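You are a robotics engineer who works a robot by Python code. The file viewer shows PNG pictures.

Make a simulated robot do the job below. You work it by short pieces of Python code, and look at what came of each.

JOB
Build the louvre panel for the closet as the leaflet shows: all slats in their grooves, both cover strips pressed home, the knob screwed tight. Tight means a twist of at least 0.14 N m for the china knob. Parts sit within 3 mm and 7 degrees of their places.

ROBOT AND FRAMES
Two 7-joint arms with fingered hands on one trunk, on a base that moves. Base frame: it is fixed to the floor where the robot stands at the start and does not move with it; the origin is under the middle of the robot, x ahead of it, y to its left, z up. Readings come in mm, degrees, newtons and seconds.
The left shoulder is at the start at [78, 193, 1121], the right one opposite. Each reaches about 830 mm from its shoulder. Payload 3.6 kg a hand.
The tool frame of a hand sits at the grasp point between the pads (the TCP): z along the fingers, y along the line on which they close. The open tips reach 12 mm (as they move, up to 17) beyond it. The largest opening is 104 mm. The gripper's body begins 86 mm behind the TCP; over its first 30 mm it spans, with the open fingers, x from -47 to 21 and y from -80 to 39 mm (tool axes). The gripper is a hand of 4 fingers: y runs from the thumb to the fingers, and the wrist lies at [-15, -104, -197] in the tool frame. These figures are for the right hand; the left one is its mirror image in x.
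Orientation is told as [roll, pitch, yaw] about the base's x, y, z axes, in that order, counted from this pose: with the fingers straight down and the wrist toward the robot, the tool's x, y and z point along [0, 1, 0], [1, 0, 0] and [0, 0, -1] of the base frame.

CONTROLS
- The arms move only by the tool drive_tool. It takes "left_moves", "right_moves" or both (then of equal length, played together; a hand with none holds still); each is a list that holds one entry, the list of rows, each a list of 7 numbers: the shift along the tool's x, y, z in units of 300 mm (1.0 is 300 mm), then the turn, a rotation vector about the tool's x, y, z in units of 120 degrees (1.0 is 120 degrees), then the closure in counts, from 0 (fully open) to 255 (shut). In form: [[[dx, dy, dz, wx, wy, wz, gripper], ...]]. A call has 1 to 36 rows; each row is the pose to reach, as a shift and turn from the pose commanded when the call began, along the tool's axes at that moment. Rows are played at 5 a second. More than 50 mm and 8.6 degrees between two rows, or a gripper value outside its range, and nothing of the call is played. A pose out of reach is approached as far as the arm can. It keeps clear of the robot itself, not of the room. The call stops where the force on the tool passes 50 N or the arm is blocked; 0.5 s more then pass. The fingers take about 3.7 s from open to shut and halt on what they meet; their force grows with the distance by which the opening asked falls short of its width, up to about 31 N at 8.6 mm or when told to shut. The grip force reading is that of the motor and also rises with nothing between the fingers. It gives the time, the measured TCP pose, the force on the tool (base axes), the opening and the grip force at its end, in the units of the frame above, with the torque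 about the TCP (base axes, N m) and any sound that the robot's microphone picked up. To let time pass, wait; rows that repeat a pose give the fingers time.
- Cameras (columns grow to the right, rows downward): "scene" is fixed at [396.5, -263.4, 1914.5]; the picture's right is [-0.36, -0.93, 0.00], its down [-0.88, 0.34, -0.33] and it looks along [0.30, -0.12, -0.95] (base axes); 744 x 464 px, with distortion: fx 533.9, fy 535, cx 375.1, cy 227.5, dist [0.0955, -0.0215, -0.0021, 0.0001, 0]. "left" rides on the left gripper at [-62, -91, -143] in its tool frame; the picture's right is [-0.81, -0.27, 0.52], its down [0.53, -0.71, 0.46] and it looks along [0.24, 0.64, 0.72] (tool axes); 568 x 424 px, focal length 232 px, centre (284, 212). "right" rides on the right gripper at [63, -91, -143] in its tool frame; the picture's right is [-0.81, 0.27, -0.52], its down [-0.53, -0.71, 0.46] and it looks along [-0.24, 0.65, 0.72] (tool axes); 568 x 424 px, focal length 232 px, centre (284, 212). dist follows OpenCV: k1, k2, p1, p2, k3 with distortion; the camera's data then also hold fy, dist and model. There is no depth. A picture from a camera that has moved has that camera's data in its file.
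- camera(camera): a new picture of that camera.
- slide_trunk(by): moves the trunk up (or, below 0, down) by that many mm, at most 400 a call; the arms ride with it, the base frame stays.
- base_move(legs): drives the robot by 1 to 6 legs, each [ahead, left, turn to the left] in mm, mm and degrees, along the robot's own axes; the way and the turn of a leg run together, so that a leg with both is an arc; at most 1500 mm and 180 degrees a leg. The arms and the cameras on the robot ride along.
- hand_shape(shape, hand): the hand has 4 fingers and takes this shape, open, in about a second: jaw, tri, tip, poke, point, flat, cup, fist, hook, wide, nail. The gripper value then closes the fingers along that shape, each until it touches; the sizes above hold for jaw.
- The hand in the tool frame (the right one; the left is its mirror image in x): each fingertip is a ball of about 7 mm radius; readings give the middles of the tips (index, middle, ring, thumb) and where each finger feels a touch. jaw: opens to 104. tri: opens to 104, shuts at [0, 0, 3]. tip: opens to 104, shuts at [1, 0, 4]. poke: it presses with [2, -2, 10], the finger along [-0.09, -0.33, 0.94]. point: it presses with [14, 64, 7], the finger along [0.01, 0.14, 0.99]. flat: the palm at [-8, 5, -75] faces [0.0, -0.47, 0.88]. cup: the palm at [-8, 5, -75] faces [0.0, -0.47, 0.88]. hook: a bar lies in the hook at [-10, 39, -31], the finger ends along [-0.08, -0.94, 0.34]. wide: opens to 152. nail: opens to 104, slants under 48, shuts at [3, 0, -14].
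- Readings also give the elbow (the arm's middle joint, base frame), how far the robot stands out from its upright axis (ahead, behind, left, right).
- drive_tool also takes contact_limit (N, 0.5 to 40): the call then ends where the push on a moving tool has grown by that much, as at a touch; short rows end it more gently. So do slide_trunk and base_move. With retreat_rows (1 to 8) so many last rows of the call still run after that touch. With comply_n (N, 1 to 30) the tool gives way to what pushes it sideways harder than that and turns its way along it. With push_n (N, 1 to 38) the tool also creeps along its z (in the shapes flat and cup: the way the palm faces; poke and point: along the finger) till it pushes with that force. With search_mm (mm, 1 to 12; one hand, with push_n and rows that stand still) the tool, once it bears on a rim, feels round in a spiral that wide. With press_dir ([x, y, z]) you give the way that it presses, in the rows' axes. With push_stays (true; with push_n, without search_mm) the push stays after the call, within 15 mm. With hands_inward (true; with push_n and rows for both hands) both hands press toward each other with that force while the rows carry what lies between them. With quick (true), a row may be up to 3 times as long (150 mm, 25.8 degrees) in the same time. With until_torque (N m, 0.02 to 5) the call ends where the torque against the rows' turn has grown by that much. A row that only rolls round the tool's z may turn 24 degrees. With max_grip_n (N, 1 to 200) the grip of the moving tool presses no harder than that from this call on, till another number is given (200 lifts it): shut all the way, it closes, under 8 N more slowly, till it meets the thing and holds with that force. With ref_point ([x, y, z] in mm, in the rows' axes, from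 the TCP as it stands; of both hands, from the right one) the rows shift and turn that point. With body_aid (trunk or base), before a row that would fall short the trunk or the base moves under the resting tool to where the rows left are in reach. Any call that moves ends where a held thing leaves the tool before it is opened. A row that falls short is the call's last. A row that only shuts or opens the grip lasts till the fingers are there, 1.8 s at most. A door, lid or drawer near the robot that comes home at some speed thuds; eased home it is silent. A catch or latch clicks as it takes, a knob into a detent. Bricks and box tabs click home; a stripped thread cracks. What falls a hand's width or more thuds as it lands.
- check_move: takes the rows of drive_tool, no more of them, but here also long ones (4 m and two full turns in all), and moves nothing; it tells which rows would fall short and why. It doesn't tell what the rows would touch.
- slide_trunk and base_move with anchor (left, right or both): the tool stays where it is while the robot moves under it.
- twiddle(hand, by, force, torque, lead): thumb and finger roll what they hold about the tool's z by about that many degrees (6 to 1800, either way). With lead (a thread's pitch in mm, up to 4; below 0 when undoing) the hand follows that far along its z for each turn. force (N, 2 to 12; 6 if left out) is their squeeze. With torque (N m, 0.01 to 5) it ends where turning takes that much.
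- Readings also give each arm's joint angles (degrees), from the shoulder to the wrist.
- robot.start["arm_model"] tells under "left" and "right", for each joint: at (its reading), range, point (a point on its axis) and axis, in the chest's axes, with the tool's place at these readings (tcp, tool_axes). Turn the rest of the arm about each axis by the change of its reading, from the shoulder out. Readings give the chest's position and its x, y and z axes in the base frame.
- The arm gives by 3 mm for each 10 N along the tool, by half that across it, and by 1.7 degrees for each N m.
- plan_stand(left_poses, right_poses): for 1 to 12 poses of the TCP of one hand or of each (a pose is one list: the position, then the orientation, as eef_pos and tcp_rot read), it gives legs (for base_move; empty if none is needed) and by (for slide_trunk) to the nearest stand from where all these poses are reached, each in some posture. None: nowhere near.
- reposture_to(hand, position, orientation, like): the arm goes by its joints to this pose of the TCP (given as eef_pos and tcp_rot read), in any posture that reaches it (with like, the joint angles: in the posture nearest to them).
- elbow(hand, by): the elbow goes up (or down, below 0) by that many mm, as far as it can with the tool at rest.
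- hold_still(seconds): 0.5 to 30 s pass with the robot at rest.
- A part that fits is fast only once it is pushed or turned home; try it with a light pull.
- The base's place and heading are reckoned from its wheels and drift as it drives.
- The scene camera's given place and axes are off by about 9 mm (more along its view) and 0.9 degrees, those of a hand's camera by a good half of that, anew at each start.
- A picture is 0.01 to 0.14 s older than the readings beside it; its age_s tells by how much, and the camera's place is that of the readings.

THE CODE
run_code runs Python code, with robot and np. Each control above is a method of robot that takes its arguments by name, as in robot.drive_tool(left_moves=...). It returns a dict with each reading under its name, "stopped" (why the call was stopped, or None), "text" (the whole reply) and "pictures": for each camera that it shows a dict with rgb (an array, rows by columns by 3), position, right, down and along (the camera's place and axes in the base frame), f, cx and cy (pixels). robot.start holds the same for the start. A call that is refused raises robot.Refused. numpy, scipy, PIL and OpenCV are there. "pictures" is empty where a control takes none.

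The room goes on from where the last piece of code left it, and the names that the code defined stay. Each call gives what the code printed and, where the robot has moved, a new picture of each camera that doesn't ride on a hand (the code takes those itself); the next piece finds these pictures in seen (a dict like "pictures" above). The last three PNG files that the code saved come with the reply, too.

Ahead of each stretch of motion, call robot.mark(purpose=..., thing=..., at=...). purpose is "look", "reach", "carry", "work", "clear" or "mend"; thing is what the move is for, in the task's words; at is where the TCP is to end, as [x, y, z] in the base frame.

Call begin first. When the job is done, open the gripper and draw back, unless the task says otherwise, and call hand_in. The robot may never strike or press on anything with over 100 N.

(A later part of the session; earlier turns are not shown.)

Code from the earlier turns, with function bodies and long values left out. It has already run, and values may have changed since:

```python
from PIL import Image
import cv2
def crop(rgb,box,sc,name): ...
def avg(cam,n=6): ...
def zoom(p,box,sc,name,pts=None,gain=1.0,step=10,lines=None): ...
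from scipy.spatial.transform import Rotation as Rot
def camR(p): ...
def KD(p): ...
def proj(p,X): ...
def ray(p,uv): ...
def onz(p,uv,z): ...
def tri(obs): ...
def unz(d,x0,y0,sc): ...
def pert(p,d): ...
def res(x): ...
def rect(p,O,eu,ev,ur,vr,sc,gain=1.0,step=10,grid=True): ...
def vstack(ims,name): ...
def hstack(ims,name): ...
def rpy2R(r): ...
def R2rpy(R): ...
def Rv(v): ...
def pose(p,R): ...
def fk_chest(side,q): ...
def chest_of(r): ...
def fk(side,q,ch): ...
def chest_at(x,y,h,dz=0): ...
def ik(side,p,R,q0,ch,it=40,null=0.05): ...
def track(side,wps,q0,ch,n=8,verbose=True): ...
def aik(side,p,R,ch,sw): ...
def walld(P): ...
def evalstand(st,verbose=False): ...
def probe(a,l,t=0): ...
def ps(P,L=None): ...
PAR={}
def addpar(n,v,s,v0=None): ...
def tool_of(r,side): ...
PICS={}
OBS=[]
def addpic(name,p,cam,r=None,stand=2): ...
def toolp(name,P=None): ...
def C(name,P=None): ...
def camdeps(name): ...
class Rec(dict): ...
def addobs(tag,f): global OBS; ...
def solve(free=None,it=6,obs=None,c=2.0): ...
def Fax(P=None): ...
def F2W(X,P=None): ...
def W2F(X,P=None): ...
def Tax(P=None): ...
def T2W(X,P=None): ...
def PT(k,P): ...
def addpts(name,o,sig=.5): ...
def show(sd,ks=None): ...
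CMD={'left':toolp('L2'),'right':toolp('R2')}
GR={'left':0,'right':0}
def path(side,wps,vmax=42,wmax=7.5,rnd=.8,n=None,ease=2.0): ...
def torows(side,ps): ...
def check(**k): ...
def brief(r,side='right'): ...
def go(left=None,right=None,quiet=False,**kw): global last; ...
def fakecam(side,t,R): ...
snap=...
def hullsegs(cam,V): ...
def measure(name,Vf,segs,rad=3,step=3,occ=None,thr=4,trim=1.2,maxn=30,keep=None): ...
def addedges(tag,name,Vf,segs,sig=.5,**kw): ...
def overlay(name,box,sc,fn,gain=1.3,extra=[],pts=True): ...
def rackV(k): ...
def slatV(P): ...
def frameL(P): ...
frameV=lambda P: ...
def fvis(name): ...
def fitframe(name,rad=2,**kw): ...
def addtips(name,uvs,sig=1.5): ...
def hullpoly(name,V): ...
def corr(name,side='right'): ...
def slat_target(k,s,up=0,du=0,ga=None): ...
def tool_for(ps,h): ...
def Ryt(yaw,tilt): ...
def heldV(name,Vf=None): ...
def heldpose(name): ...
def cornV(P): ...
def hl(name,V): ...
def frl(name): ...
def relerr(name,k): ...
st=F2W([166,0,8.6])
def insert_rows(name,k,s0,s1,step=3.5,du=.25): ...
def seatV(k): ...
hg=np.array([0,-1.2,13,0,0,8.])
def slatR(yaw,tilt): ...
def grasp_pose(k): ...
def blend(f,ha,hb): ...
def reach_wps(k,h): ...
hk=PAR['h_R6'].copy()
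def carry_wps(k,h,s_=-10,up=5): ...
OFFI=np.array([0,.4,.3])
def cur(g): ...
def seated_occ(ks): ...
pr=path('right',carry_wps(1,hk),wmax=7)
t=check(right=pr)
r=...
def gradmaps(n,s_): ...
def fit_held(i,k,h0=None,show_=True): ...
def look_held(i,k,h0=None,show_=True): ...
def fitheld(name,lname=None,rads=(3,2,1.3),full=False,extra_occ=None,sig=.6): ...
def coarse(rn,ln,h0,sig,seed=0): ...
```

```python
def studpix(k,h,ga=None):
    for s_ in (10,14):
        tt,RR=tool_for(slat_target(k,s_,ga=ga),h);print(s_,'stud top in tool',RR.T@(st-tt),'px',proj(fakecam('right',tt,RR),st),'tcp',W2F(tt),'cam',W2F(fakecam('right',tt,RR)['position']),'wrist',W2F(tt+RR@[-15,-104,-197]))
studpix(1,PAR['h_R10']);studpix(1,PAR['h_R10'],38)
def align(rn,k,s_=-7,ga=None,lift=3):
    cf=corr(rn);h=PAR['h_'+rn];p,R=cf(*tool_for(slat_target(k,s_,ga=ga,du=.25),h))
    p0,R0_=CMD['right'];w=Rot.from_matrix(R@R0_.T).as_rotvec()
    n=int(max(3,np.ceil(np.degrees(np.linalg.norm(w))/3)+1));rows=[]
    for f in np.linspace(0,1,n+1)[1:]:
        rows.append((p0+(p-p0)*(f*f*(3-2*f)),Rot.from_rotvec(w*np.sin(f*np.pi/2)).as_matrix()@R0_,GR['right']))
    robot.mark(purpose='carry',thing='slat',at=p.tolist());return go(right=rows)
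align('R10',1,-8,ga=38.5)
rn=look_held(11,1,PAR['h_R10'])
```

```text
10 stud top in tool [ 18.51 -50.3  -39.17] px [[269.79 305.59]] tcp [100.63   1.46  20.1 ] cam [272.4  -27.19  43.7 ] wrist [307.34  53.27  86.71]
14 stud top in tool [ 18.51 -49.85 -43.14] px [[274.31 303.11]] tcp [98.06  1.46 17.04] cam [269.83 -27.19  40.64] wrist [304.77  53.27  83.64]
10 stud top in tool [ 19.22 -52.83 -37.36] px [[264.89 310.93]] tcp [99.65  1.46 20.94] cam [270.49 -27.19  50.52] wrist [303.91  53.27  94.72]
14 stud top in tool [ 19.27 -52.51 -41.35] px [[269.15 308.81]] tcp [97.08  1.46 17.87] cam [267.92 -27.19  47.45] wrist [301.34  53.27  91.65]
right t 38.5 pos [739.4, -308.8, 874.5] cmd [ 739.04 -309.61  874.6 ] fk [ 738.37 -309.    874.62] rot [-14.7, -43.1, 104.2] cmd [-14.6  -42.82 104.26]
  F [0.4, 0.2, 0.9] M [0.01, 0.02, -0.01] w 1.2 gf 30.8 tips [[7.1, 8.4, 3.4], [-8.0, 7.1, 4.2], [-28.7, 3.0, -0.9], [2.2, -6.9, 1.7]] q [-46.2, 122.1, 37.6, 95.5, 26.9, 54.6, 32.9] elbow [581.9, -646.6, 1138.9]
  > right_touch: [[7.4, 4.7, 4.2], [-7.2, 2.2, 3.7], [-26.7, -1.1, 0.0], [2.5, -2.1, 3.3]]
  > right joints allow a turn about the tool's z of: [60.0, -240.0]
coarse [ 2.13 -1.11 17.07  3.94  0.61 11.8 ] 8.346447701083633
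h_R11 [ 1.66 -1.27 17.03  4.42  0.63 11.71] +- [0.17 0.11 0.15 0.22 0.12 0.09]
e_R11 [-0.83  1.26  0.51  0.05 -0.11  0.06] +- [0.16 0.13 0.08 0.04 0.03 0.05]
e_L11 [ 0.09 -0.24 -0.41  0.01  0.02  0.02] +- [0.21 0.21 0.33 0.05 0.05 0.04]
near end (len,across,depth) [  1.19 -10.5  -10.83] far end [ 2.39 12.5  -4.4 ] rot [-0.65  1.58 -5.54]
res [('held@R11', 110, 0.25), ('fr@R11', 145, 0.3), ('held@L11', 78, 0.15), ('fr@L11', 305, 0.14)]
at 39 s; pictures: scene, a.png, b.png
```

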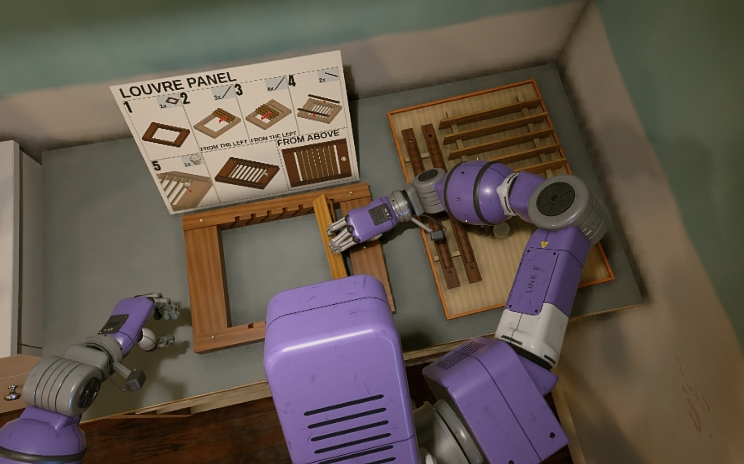

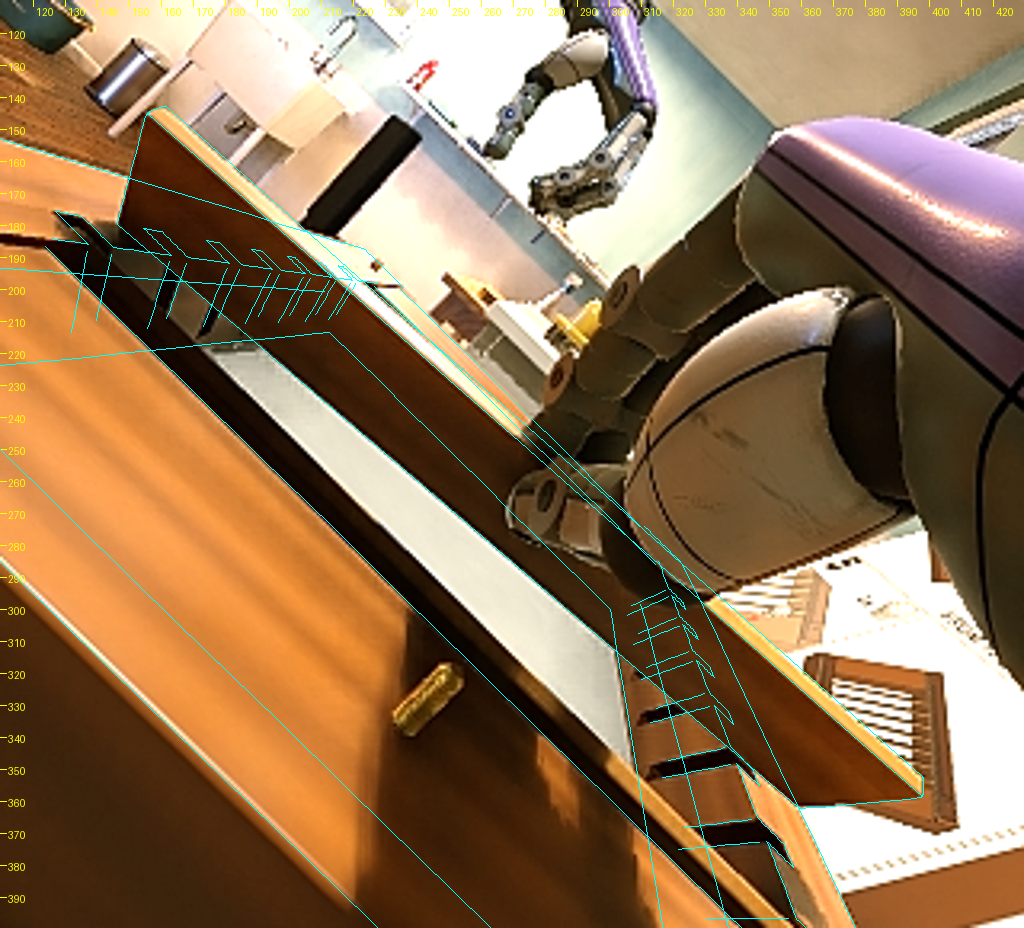

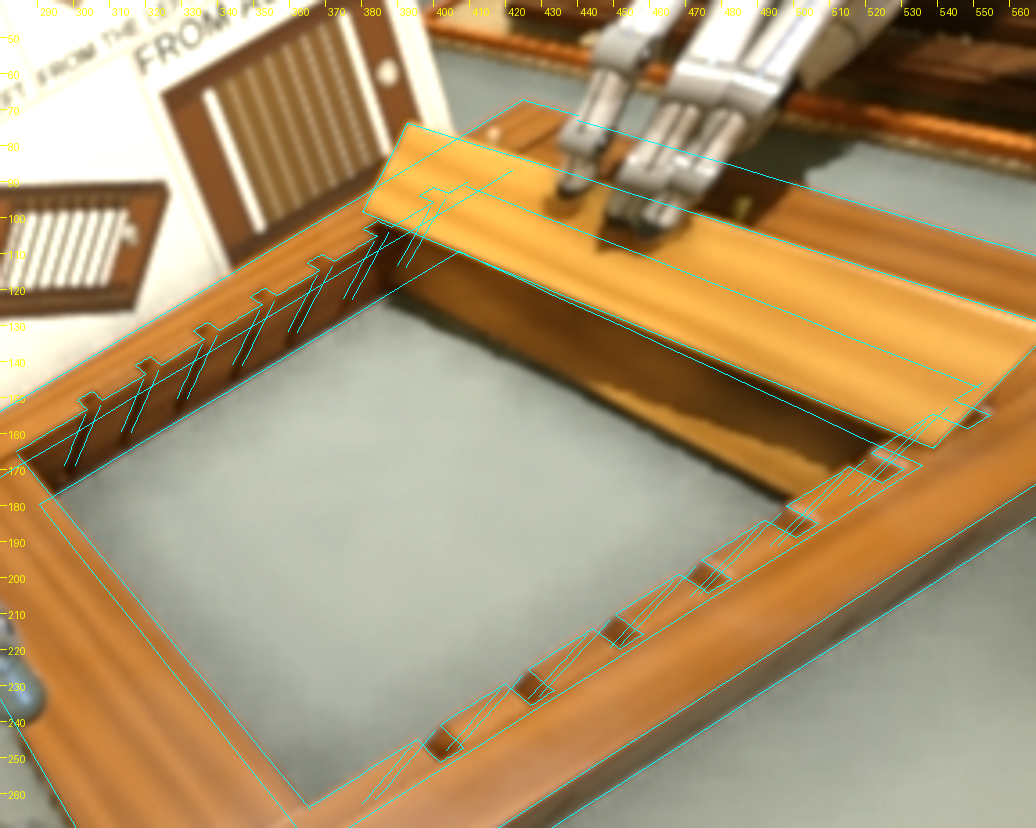

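```python
ims=[]
for j in range(3):
    last=robot.hold_still(seconds=.5);print(last['time'],last['right_fingertips'],last['right_finger_force'],last['right_width'],last.get('right_mean force'),last['right_wrist_torque'])
    a=robot.camera(camera='right')['pictures']['right'];b=robot.camera(camera='left')['pictures']['left']
    ims.append(Image.fromarray(np.concatenate([a['rgb'][120:390,120:420],b['rgb'][0:270,340:568]],1)).resize((1056,540)))
vstack(ims,'c.png')
rn=look_held(12,1,PAR['h_R11'],show_=False)
```

```text
39.1 [[6.7, 9.2, 3.8], [-9.2, 6.5, 4.1], [-27.6, 3.5, 1.4], [2.2, -6.9, 1.7]] 31.2 0.9 [-0.09, -0.01, -0.12] [0.0, 0.08, -0.01]
39.6 [[6.7, 9.2, 3.8], [-9.2, 6.5, 4.1], [-27.6, 3.5, 1.4], [2.2, -6.9, 1.7]] 30.9 0.8 [-0.16, 0.05, 0.26] [-0.01, 0.05, -0.02]
40.1 [[6.7, 9.2, 3.8], [-9.2, 6.5, 4.1], [-27.6, 3.5, 1.4], [2.2, -6.9, 1.7]] 30.9 0.8 [-0.09, -0.01, -0.08] [-0.01, 0.05, 0.0]
coarse [ 1.77 -0.68 16.52  1.43  1.32 10.29] 8.546599112727343
h_R12 [ 0.7  -0.72 17.04  4.42  1.79 10.02] +- [0.17 0.11 0.15 0.22 0.12 0.09]
e_R12 [-0.7   1.28  0.66  0.04 -0.11  0.06] +- [0.16 0.13 0.08 0.04 0.03 0.05]
e_L12 [ 0.06 -0.25 -0.41  0.01  0.02  0.01] +- [0.21 0.21 0.33 0.05 0.05 0.04]
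near end (len,across,depth) [  0.39 -13.44 -13.17] far end [ 2.54 16.51 -2.06] rot [-0.4   2.71 -7.23]
res [('held@R12', 109, 0.25), ('fr@R12', 152, 0.26), ('held@L12', 77, 0.12), ('fr@L12', 304, 0.14)]
at 40 s; pictures: scene, c.png
```

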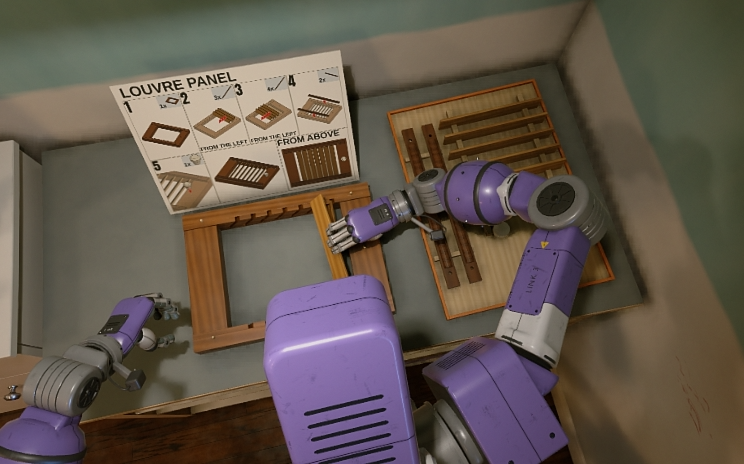

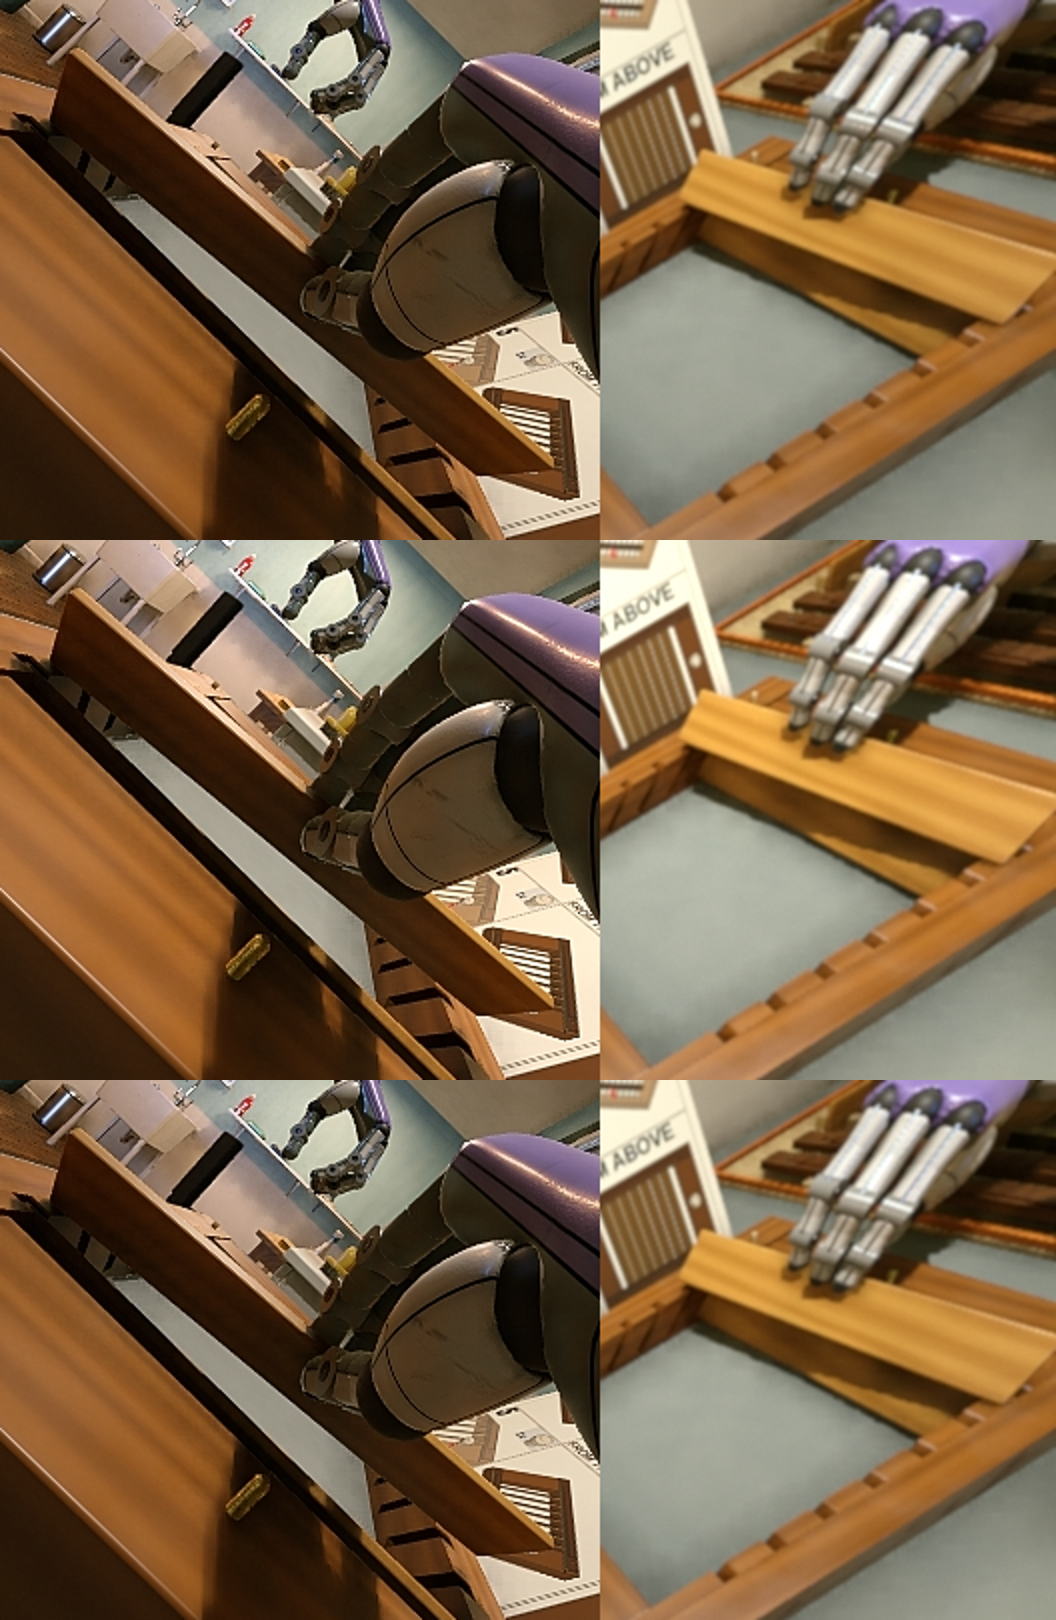

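```python
align('R12',1,-8,ga=38.5)
rn=look_held(13,1,PAR['h_R12'])
```

```text
right t 41.0 pos [738.9, -309.1, 874.1] cmd [ 738.55 -310.41  874.65] fk [ 738.22 -310.46  873.47] rot [-11.1, -42.0, 94.7] cmd [-10.64 -41.81  94.27]
  F [-0.3, 0.2, -0.2] M [0.03, 0.0, -0.02] w 0.9 gf 31.6 tips [[6.7, 9.2, 3.8], [-8.7, 5.8, 4.4], [-26.5, 3.9, 0.2], [2.2, -6.9, 1.7]] q [-44.2, 118.3, 36.9, 101.7, 29.7, 45.5, 33.1] elbow [566.2, -659.8, 1138.7]
  > right_touch: [[6.2, 4.3, 2.9], [-8.8, 2.1, 4.6], [-26.5, -1.1, -0.4], [0.9, -1.7, 2.8]]
  > right joints allow a turn about the tool's z of: [40.0, -240.0]
coarse [ 0.63 -0.93 17.12  3.01  0.74  9.63] 8.929593503359689
h_R13 [ 0.31 -0.97 17.06  4.53  0.81  9.76] +- [0.17 0.11 0.15 0.22 0.12 0.09]
e_R13 [-0.31  0.19  0.3   0.02 -0.11  0.1 ] +- [0.14 0.13 0.09 0.04 0.04 0.05]
e_L13 [-0.01 -0.2  -0.15  0.01  0.02 -0.01] +- [0.21 0.21 0.33 0.05 0.05 0.04]
near end (len,across,depth) [-1.3  -2.08 -5.92] far end [ -1.24   1.03 -10.33] rot [ 1.47 -1.07 -0.73]
res [('held@R13', 109, 0.3), ('fr@R13', 158, 0.31), ('held@L13', 80, 0.2), ('fr@L13', 311, 0.12)]
at 41 s; pictures: scene, a.png, b.png
```

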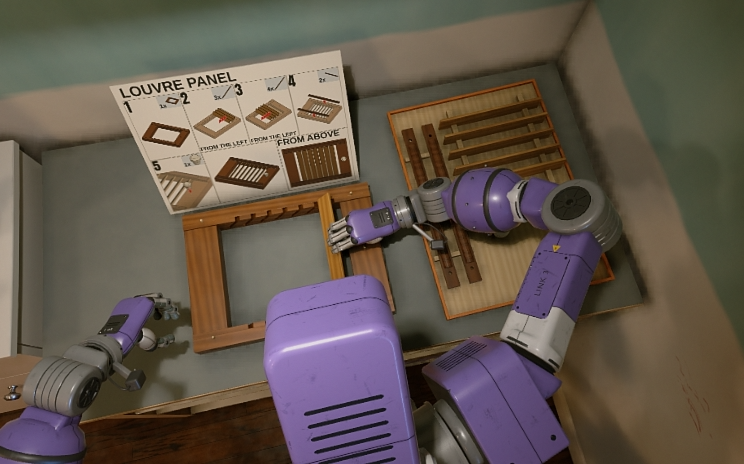

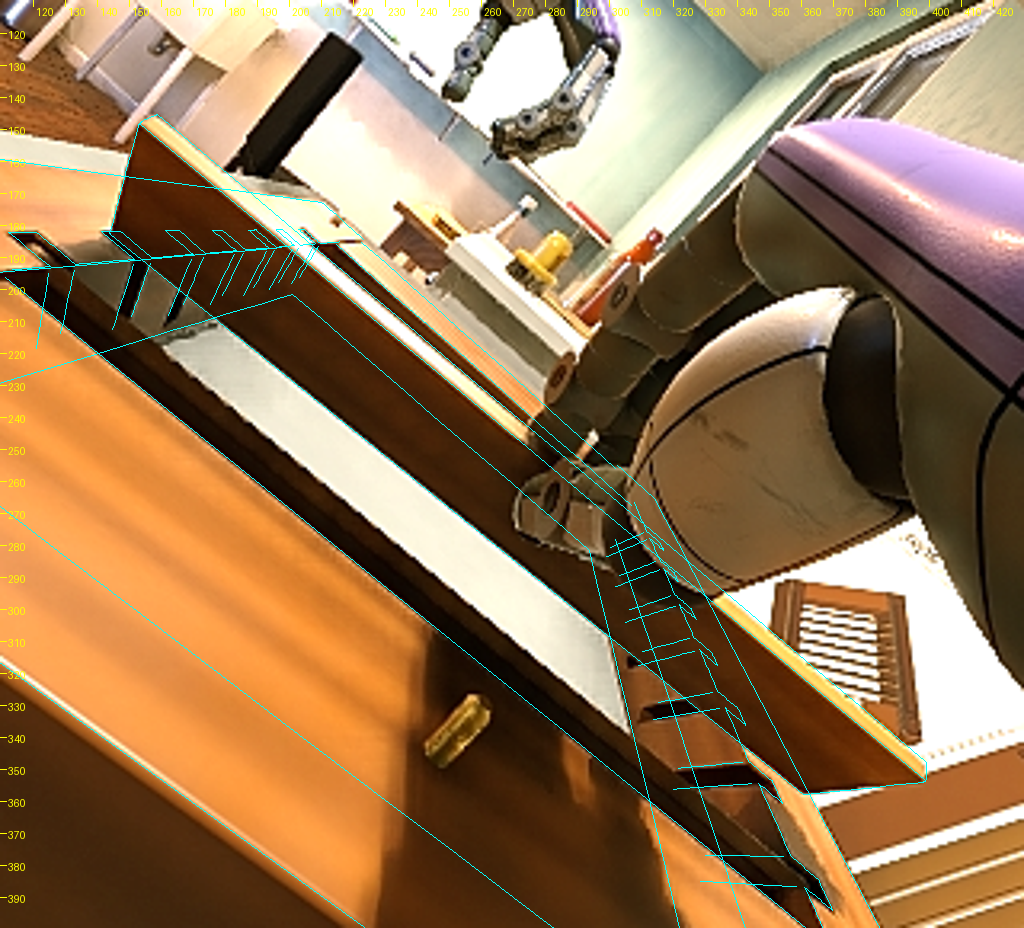

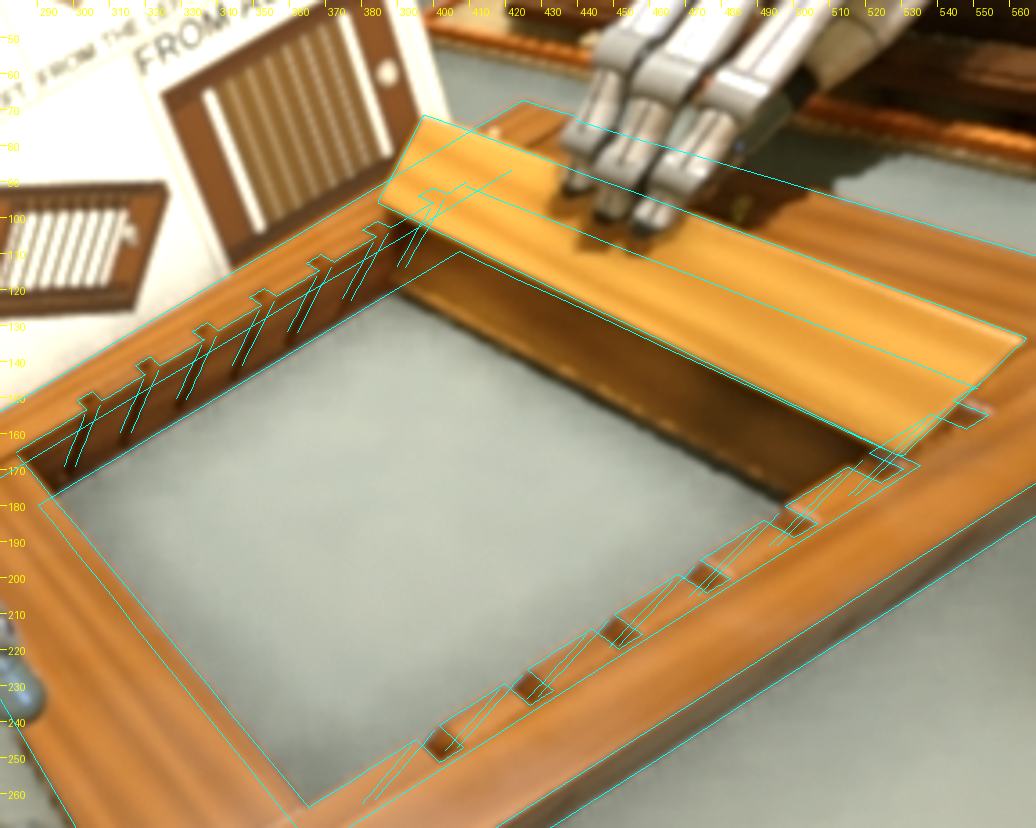

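```python
def insert_rows(name,k,s0,s1,step=3.5,du=.55,ga=None):
    cf=corr(name);n=int(np.ceil((s1-s0)/step))
    return [(*cf(*tool_for(slat_target(k,s_,du=du,ga=ga),PAR['h_'+name])),GR['right']) for s_ in np.linspace(s0,s1,n+1)]
def peek(i,k,h=None):
    rn,ln='R%d'%i,'L%d'%i;snap(rn,n=2);snap(ln,'left',n=2);corr(rn)
    if h is not None: addpar('h_'+rn,h,[1,1,1,3,3,3]);V=heldV(rn)(PAR)
    else: V=seatV(k)(PAR)
    zoom(PICS[rn]['p'],(100,110,430,400),3,'a.png',gain=1.6,lines=hl(rn,V),step=20);zoom(PICS[ln]['p'],(280,40,568,280),3.6,'b.png',gain=1.15,lines=hl(ln,V),step=20)
studpix(1,PAR['h_R13'],39)
pr=insert_rows('R13',1,-7,14,ga=39)
robot.mark(purpose='carry',thing='slat',at=pr[-1][0].tolist())
r=go(right=pr,contact_limit=3.5);peek(14,1,PAR['h_R13'])
```

```text
10 stud top in tool [  9.34 -55.68 -36.83] px [[280.09 326.45]] tcp [99.71  0.01 20.83] cam [265.48 -47.32  54.89] wrist [308.07  31.01  94.83]
14 stud top in tool [  9.27 -55.44 -40.82] px [[284.87 325.04]] tcp [97.14  0.01 17.77] cam [262.91 -47.32  51.83] wrist [305.5   31.01  91.77]
right t 42.8 pos [741.0, -295.3, 856.0] cmd [ 740.24 -296.66  857.85] fk [ 740.2  -297.63  856.41] rot [-9.5, -42.4, 93.8] cmd [ -9.09 -42.56  93.34]
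  F [-0.3, 0.2, -0.8] M [0.0, 0.0, 0.03] w 0.9 gf 31.6 tips [[6.9, 7.3, 4.6], [-8.7, 5.8, 4.4], [-27.9, 3.2, 0.0], [1.8, -6.6, 2.7]] q [-49.0, 121.3, 39.1, 99.4, 32.8, 45.8, 30.7] elbow [579.2, -646.0, 1129.1]
  > right_touch: [[7.2, 5.2, 3.7], [-8.5, 2.2, 4.0], [-26.8, -1.0, 0.0], [1.6, -3.8, 3.6]]
  > right joints allow a turn about the tool's z of: [40.0, -240.0]
at 43 s; pictures: scene, a.png, b.png
```

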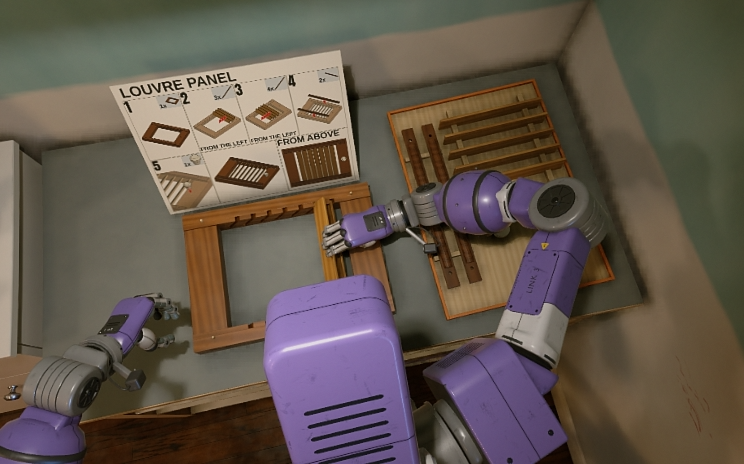

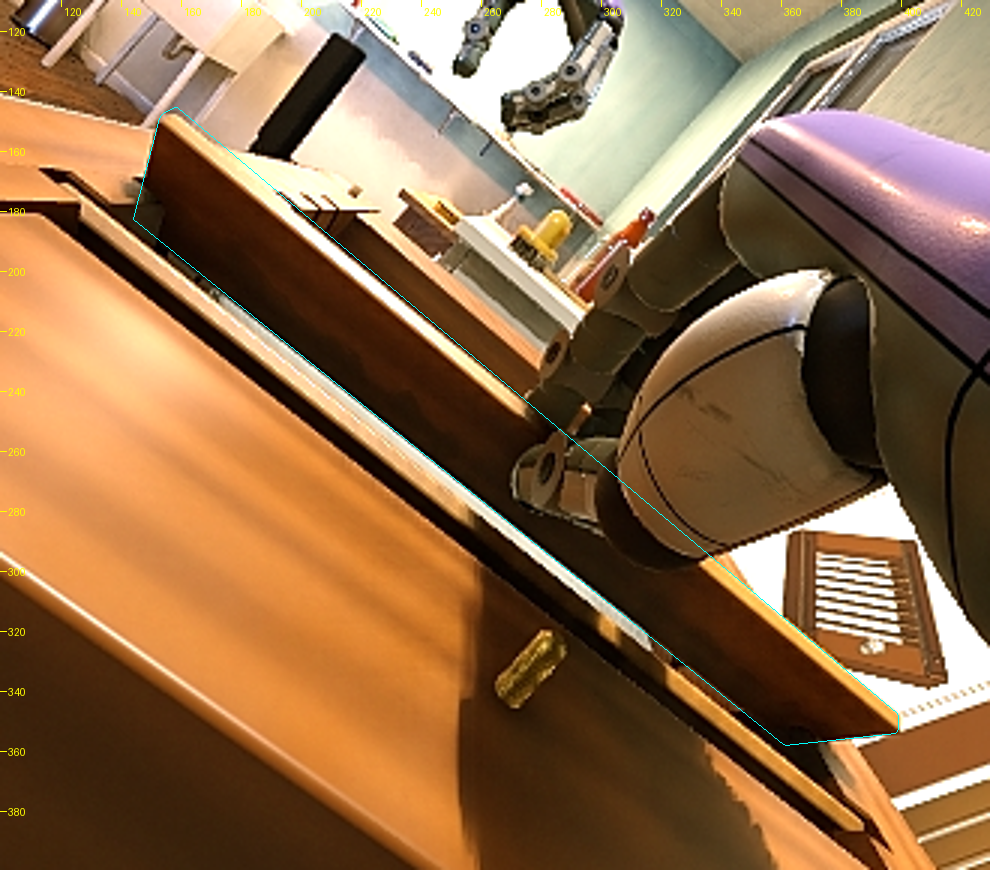

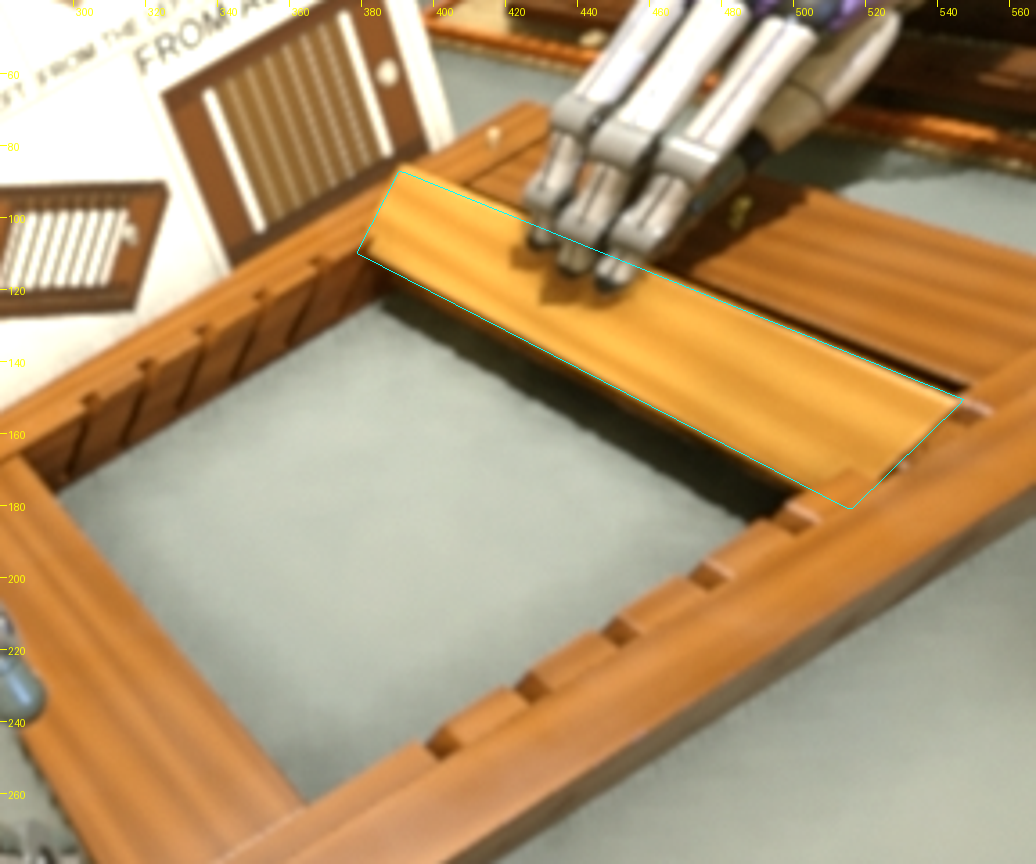

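```python
def release():
    p,R=CMD['right']
    robot.mark(purpose='clear',thing='slat',at=(p+R@[0,4,-6]).tolist())
    return go(right=[(p,R,238),(p+R@[0,1.2,-1],R,226),(p+R@[0,3,-3.5],R,222),(p+R@[0,4,-6],R,222)])
r=release();peek(15,1)
```

```text
right t 44.5 pos [740.4, -297.4, 864.4] cmd [ 739.35 -297.78  864.92] fk [ 738.46 -298.77  863.24] rot [-9.4, -42.4, 93.7] cmd [ -9.09 -42.56  93.34]
  F [-0.3, -0.2, 0.1] M [0.01, 0.01, -0.02] w 14.8 gf 0.1 tips [[5.7, 13.4, 4.3], [-10.5, 12.9, 4.5], [-26.0, 14.4, 1.2], [0.2, -13.9, 2.0]] q [-47.4, 120.5, 38.5, 100.6, 32.2, 45.3, 31.5] elbow [572.5, -652.2, 1131.8]
  > right joints allow a turn about the tool's z of: [40.0, -240.0]
at 45 s; pictures: scene, a.png, b.png
```

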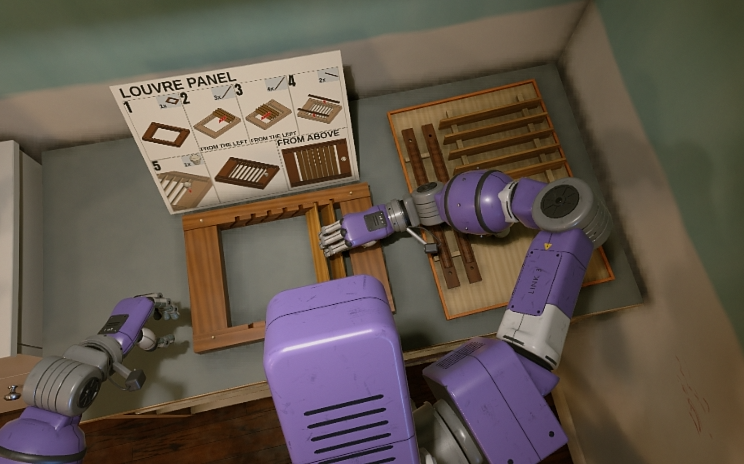

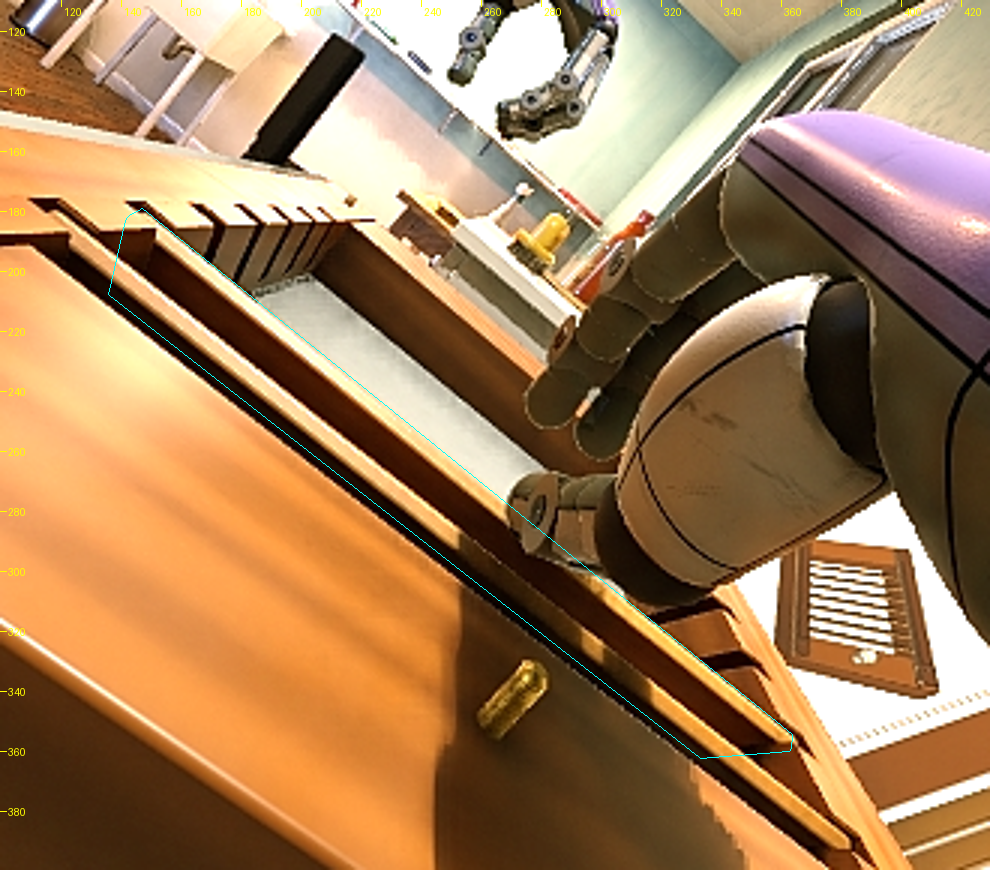

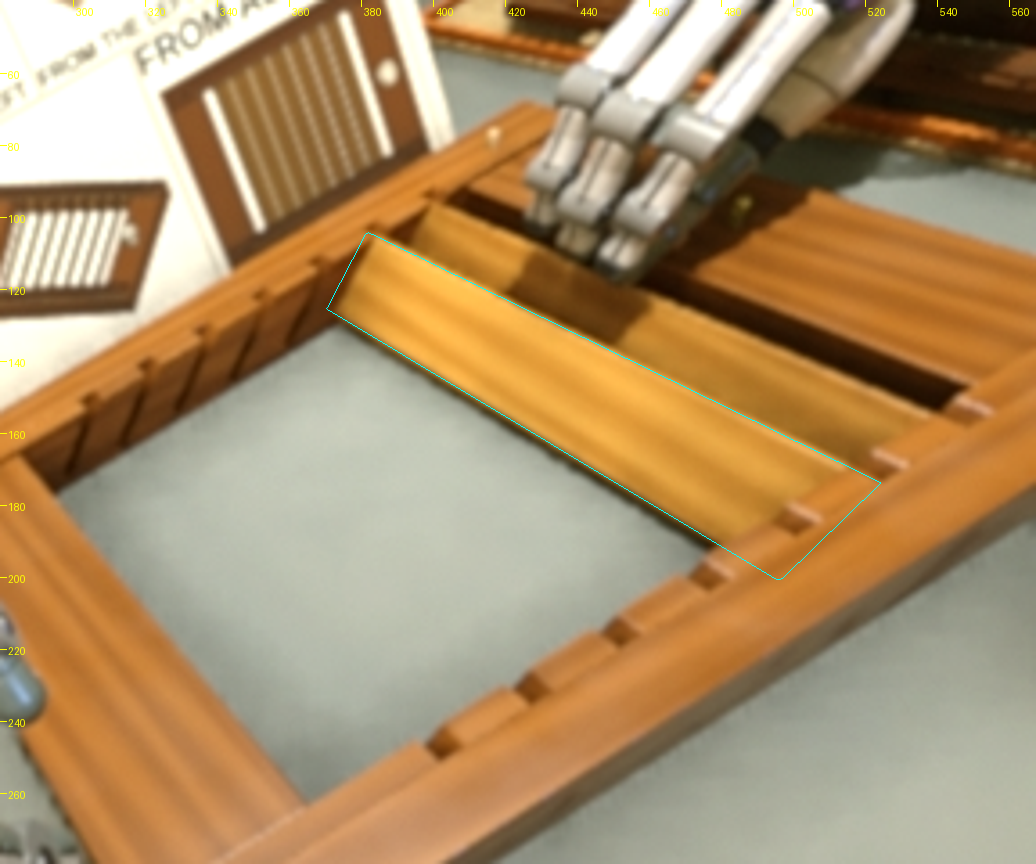

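```python
hg=np.array([0,-.8,13,0,0,6.])
def reach_wps(k,h,g=216):
    p0,R0_=CMD['right'];pg,Rg_=grasp_pose(k)
    p1=p0+R0_@[0,0,-14]+[0,0,12];w=[(p1,R0_,None,.6)]
    for f in (.75,.5,.25):
        p=pg+(p1-pg)*f;p[2]=900;w.append((p,blend(f,hg,h),g))
    return w+[(pg+[0,0,50],Rg_,g),(pg+[0,0,24],Rg_,g,.5),(pg,Rg_,g,.3)]
def reach(k,h):
    pr=path('right',reach_wps(k,h));t=check(right=pr);print(len(pr),t.split('\n')[0])
    assert 'short' not in t
    robot.mark(purpose='reach',thing='slat',at=pr[-1][0].tolist());r=go(right=pr);assert not r['stopped'];return r
r=reach(2,PAR['h_R13'])
if np.linalg.norm(r['right_contact_force'])<3:
    r=go(right=[cur(255)]*2,max_grip_n=12)
zoom(snap('R16'),(110,90,430,380),3,'a.png',gain=1.3,lines=hl('R16',rackV(2)(PAR))+hl('R16',rackV(3)(PAR)))
```

```text
20 every row is in reach
right t 49.3 pos [770.5, -724.9, 838.9] cmd [ 770.59 -725.26  839.62] fk [ 770.25 -726.31  837.16] rot [-0.1, 0.1, -0.8] cmd [ 0.    0.   -0.98]
  F [-1.1, 0.3, -0.1] M [0.01, 0.01, 0.01] w 14.8 gf 0.1 tips [[5.9, 14.7, 3.6], [-10.9, 15.0, 3.7], [-26.0, 14.4, 1.2], [-0.1, -15.9, 3.3]] q [8.4, 122.4, -33.9, 95.1, 40.1, 6.3, 86.1] elbow [484.7, -679.8, 1251.3]
  > right joints allow a turn about the tool's z of: [180.0, -90.0]
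right t 50.9 pos [771.0, -725.1, 839.4] cmd [ 770.59 -725.26  839.62] fk [ 770.56 -725.7   837.82] rot [-0.1, 0.0, -0.8] cmd [ 0.    0.   -0.98]
  F [0.5, 0.0, 0.5] M [0.02, 0.02, 0.05] w 0.9 gf 11.9 tips [[4.4, 7.4, 4.1], [-12.3, 6.5, 2.7], [-28.6, 3.9, 1.4], [-0.4, -9.2, 2.8]] q [8.4, 122.5, -33.9, 95.1, 40.1, 6.5, 86.1] elbow [484.7, -679.8, 1251.3]
  > left_mean force: [-0.05, -0.3, -0.08]
  > right_mean force: [0.02, -0.02, 0.34]
  > right_touch: [[6.4, 3.0, 4.0], [-9.8, 1.8, 2.6], [-26.9, -0.8, 0.6], [-1.2, -3.4, 3.1]]
  > right joints allow a turn about the tool's z of: [180.0, -90.0]
at 51 s; pictures: scene, a.png
```

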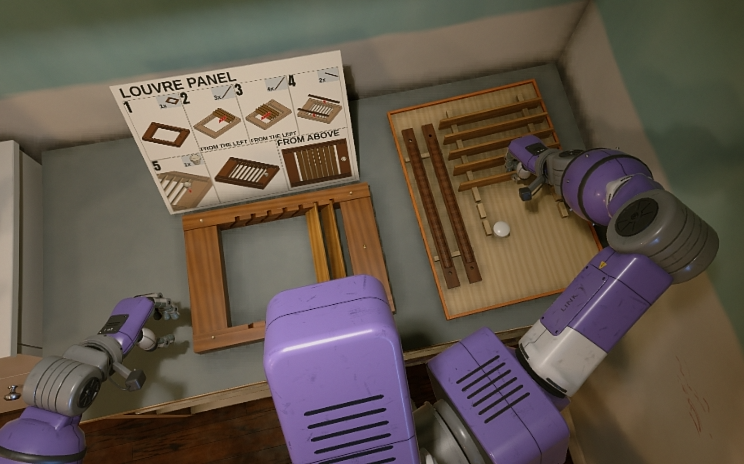

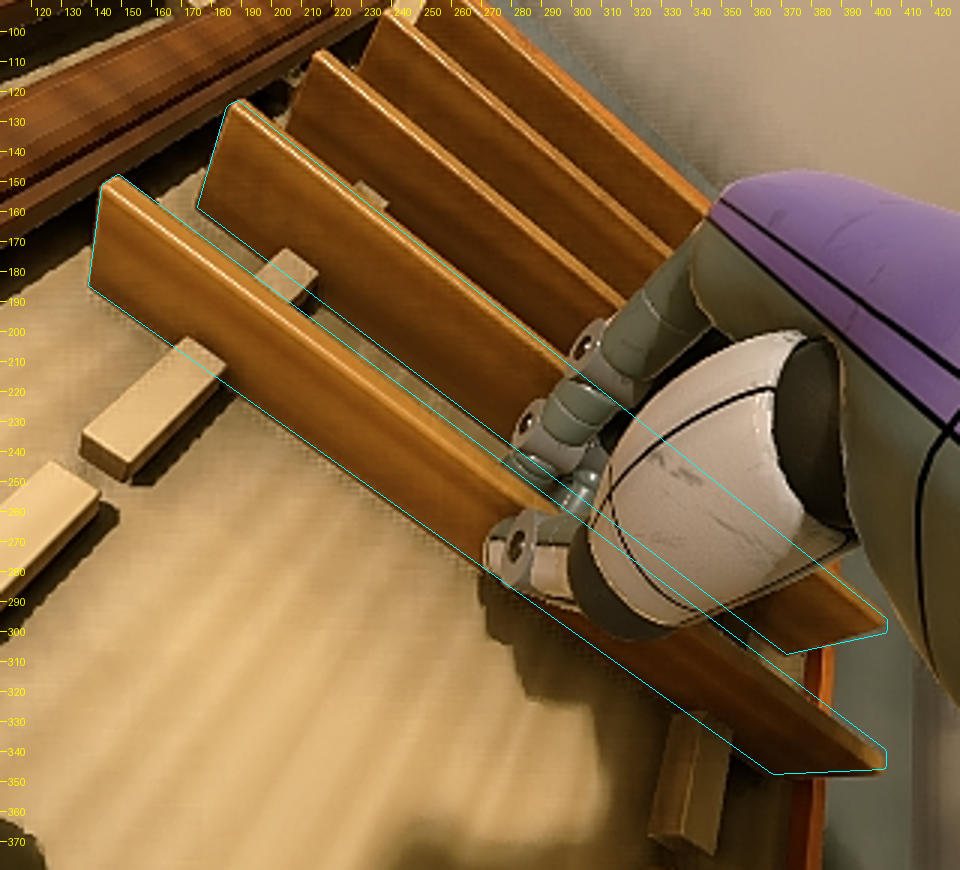

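```python
def carry(k,h,**kw):
    pr=path('right',carry_wps(k,h,**kw),wmax=7);t=check(right=pr);print(len(pr),t.split('\n')[0])
    assert 'short' not in t
    robot.mark(purpose='carry',thing='slat',at=pr[-1][0].tolist());r=go(right=pr);assert not r['stopped'];return r
hk=np.array([0,-1.5,13.3,2.5,.5,11.])
r=carry(2,hk,s_=-12,up=5)
rn=look_held(17,2)
```

```text
21 every row is in reach
right t 55.6 pos [742.6, -275.1, 879.9] cmd [ 743.2  -275.5   880.03] fk [ 742.12 -275.92  876.63] rot [-10.1, -41.7, 95.4] cmd [-10.18 -41.52  95.38]
  F [-0.6, -0.3, 0.1] M [-0.02, -0.01, -0.01] w 0.0 gf 12.2 tips [[5.4, 8.1, 5.3], [-12.3, 6.5, 2.7], [-27.6, 2.9, 0.2], [-0.4, -9.2, 2.8]] q [-46.6, 122.8, 40.9, 101.5, 31.6, 42.4, 34.0] elbow [583.8, -642.1, 1138.6]
  > right_touch: [[5.7, 3.3, 4.6], [-9.8, -0.2, 3.4], [-27.4, -2.2, -0.1], [-1.5, -4.5, 2.8]]
  > right joints allow a turn about the tool's z of: [40.0, -250.0]
coarse [-0.77 -1.78 13.74  3.04 -2.13  9.88] 8.77070528157983
h_R17 [-0.78 -2.06 13.49  4.24 -1.7   9.82] +- [0.17 0.1  0.15 0.21 0.12 0.09]
e_R17 [-0.13  1.16  0.13  0.01 -0.04  0.01] +- [0.12 0.17 0.08 0.04 0.03 0.05]
e_L17 [-0.03 -0.16 -0.32  0.02  0.02 -0.  ] +- [0.21 0.22 0.34 0.05 0.05 0.04]
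near end (len,across,depth) [ -1.61   0.28 -10.65] far end [ -1.37   4.97 -20.18] rot [ 1.36 -2.31 -1.1 ]
res [('held@R17', 107, 0.23), ('fr@R17', 184, 0.29), ('held@L17', 79, 0.22), ('fr@L17', 277, 0.13)]
at 56 s; pictures: scene, a.png, b.png
```

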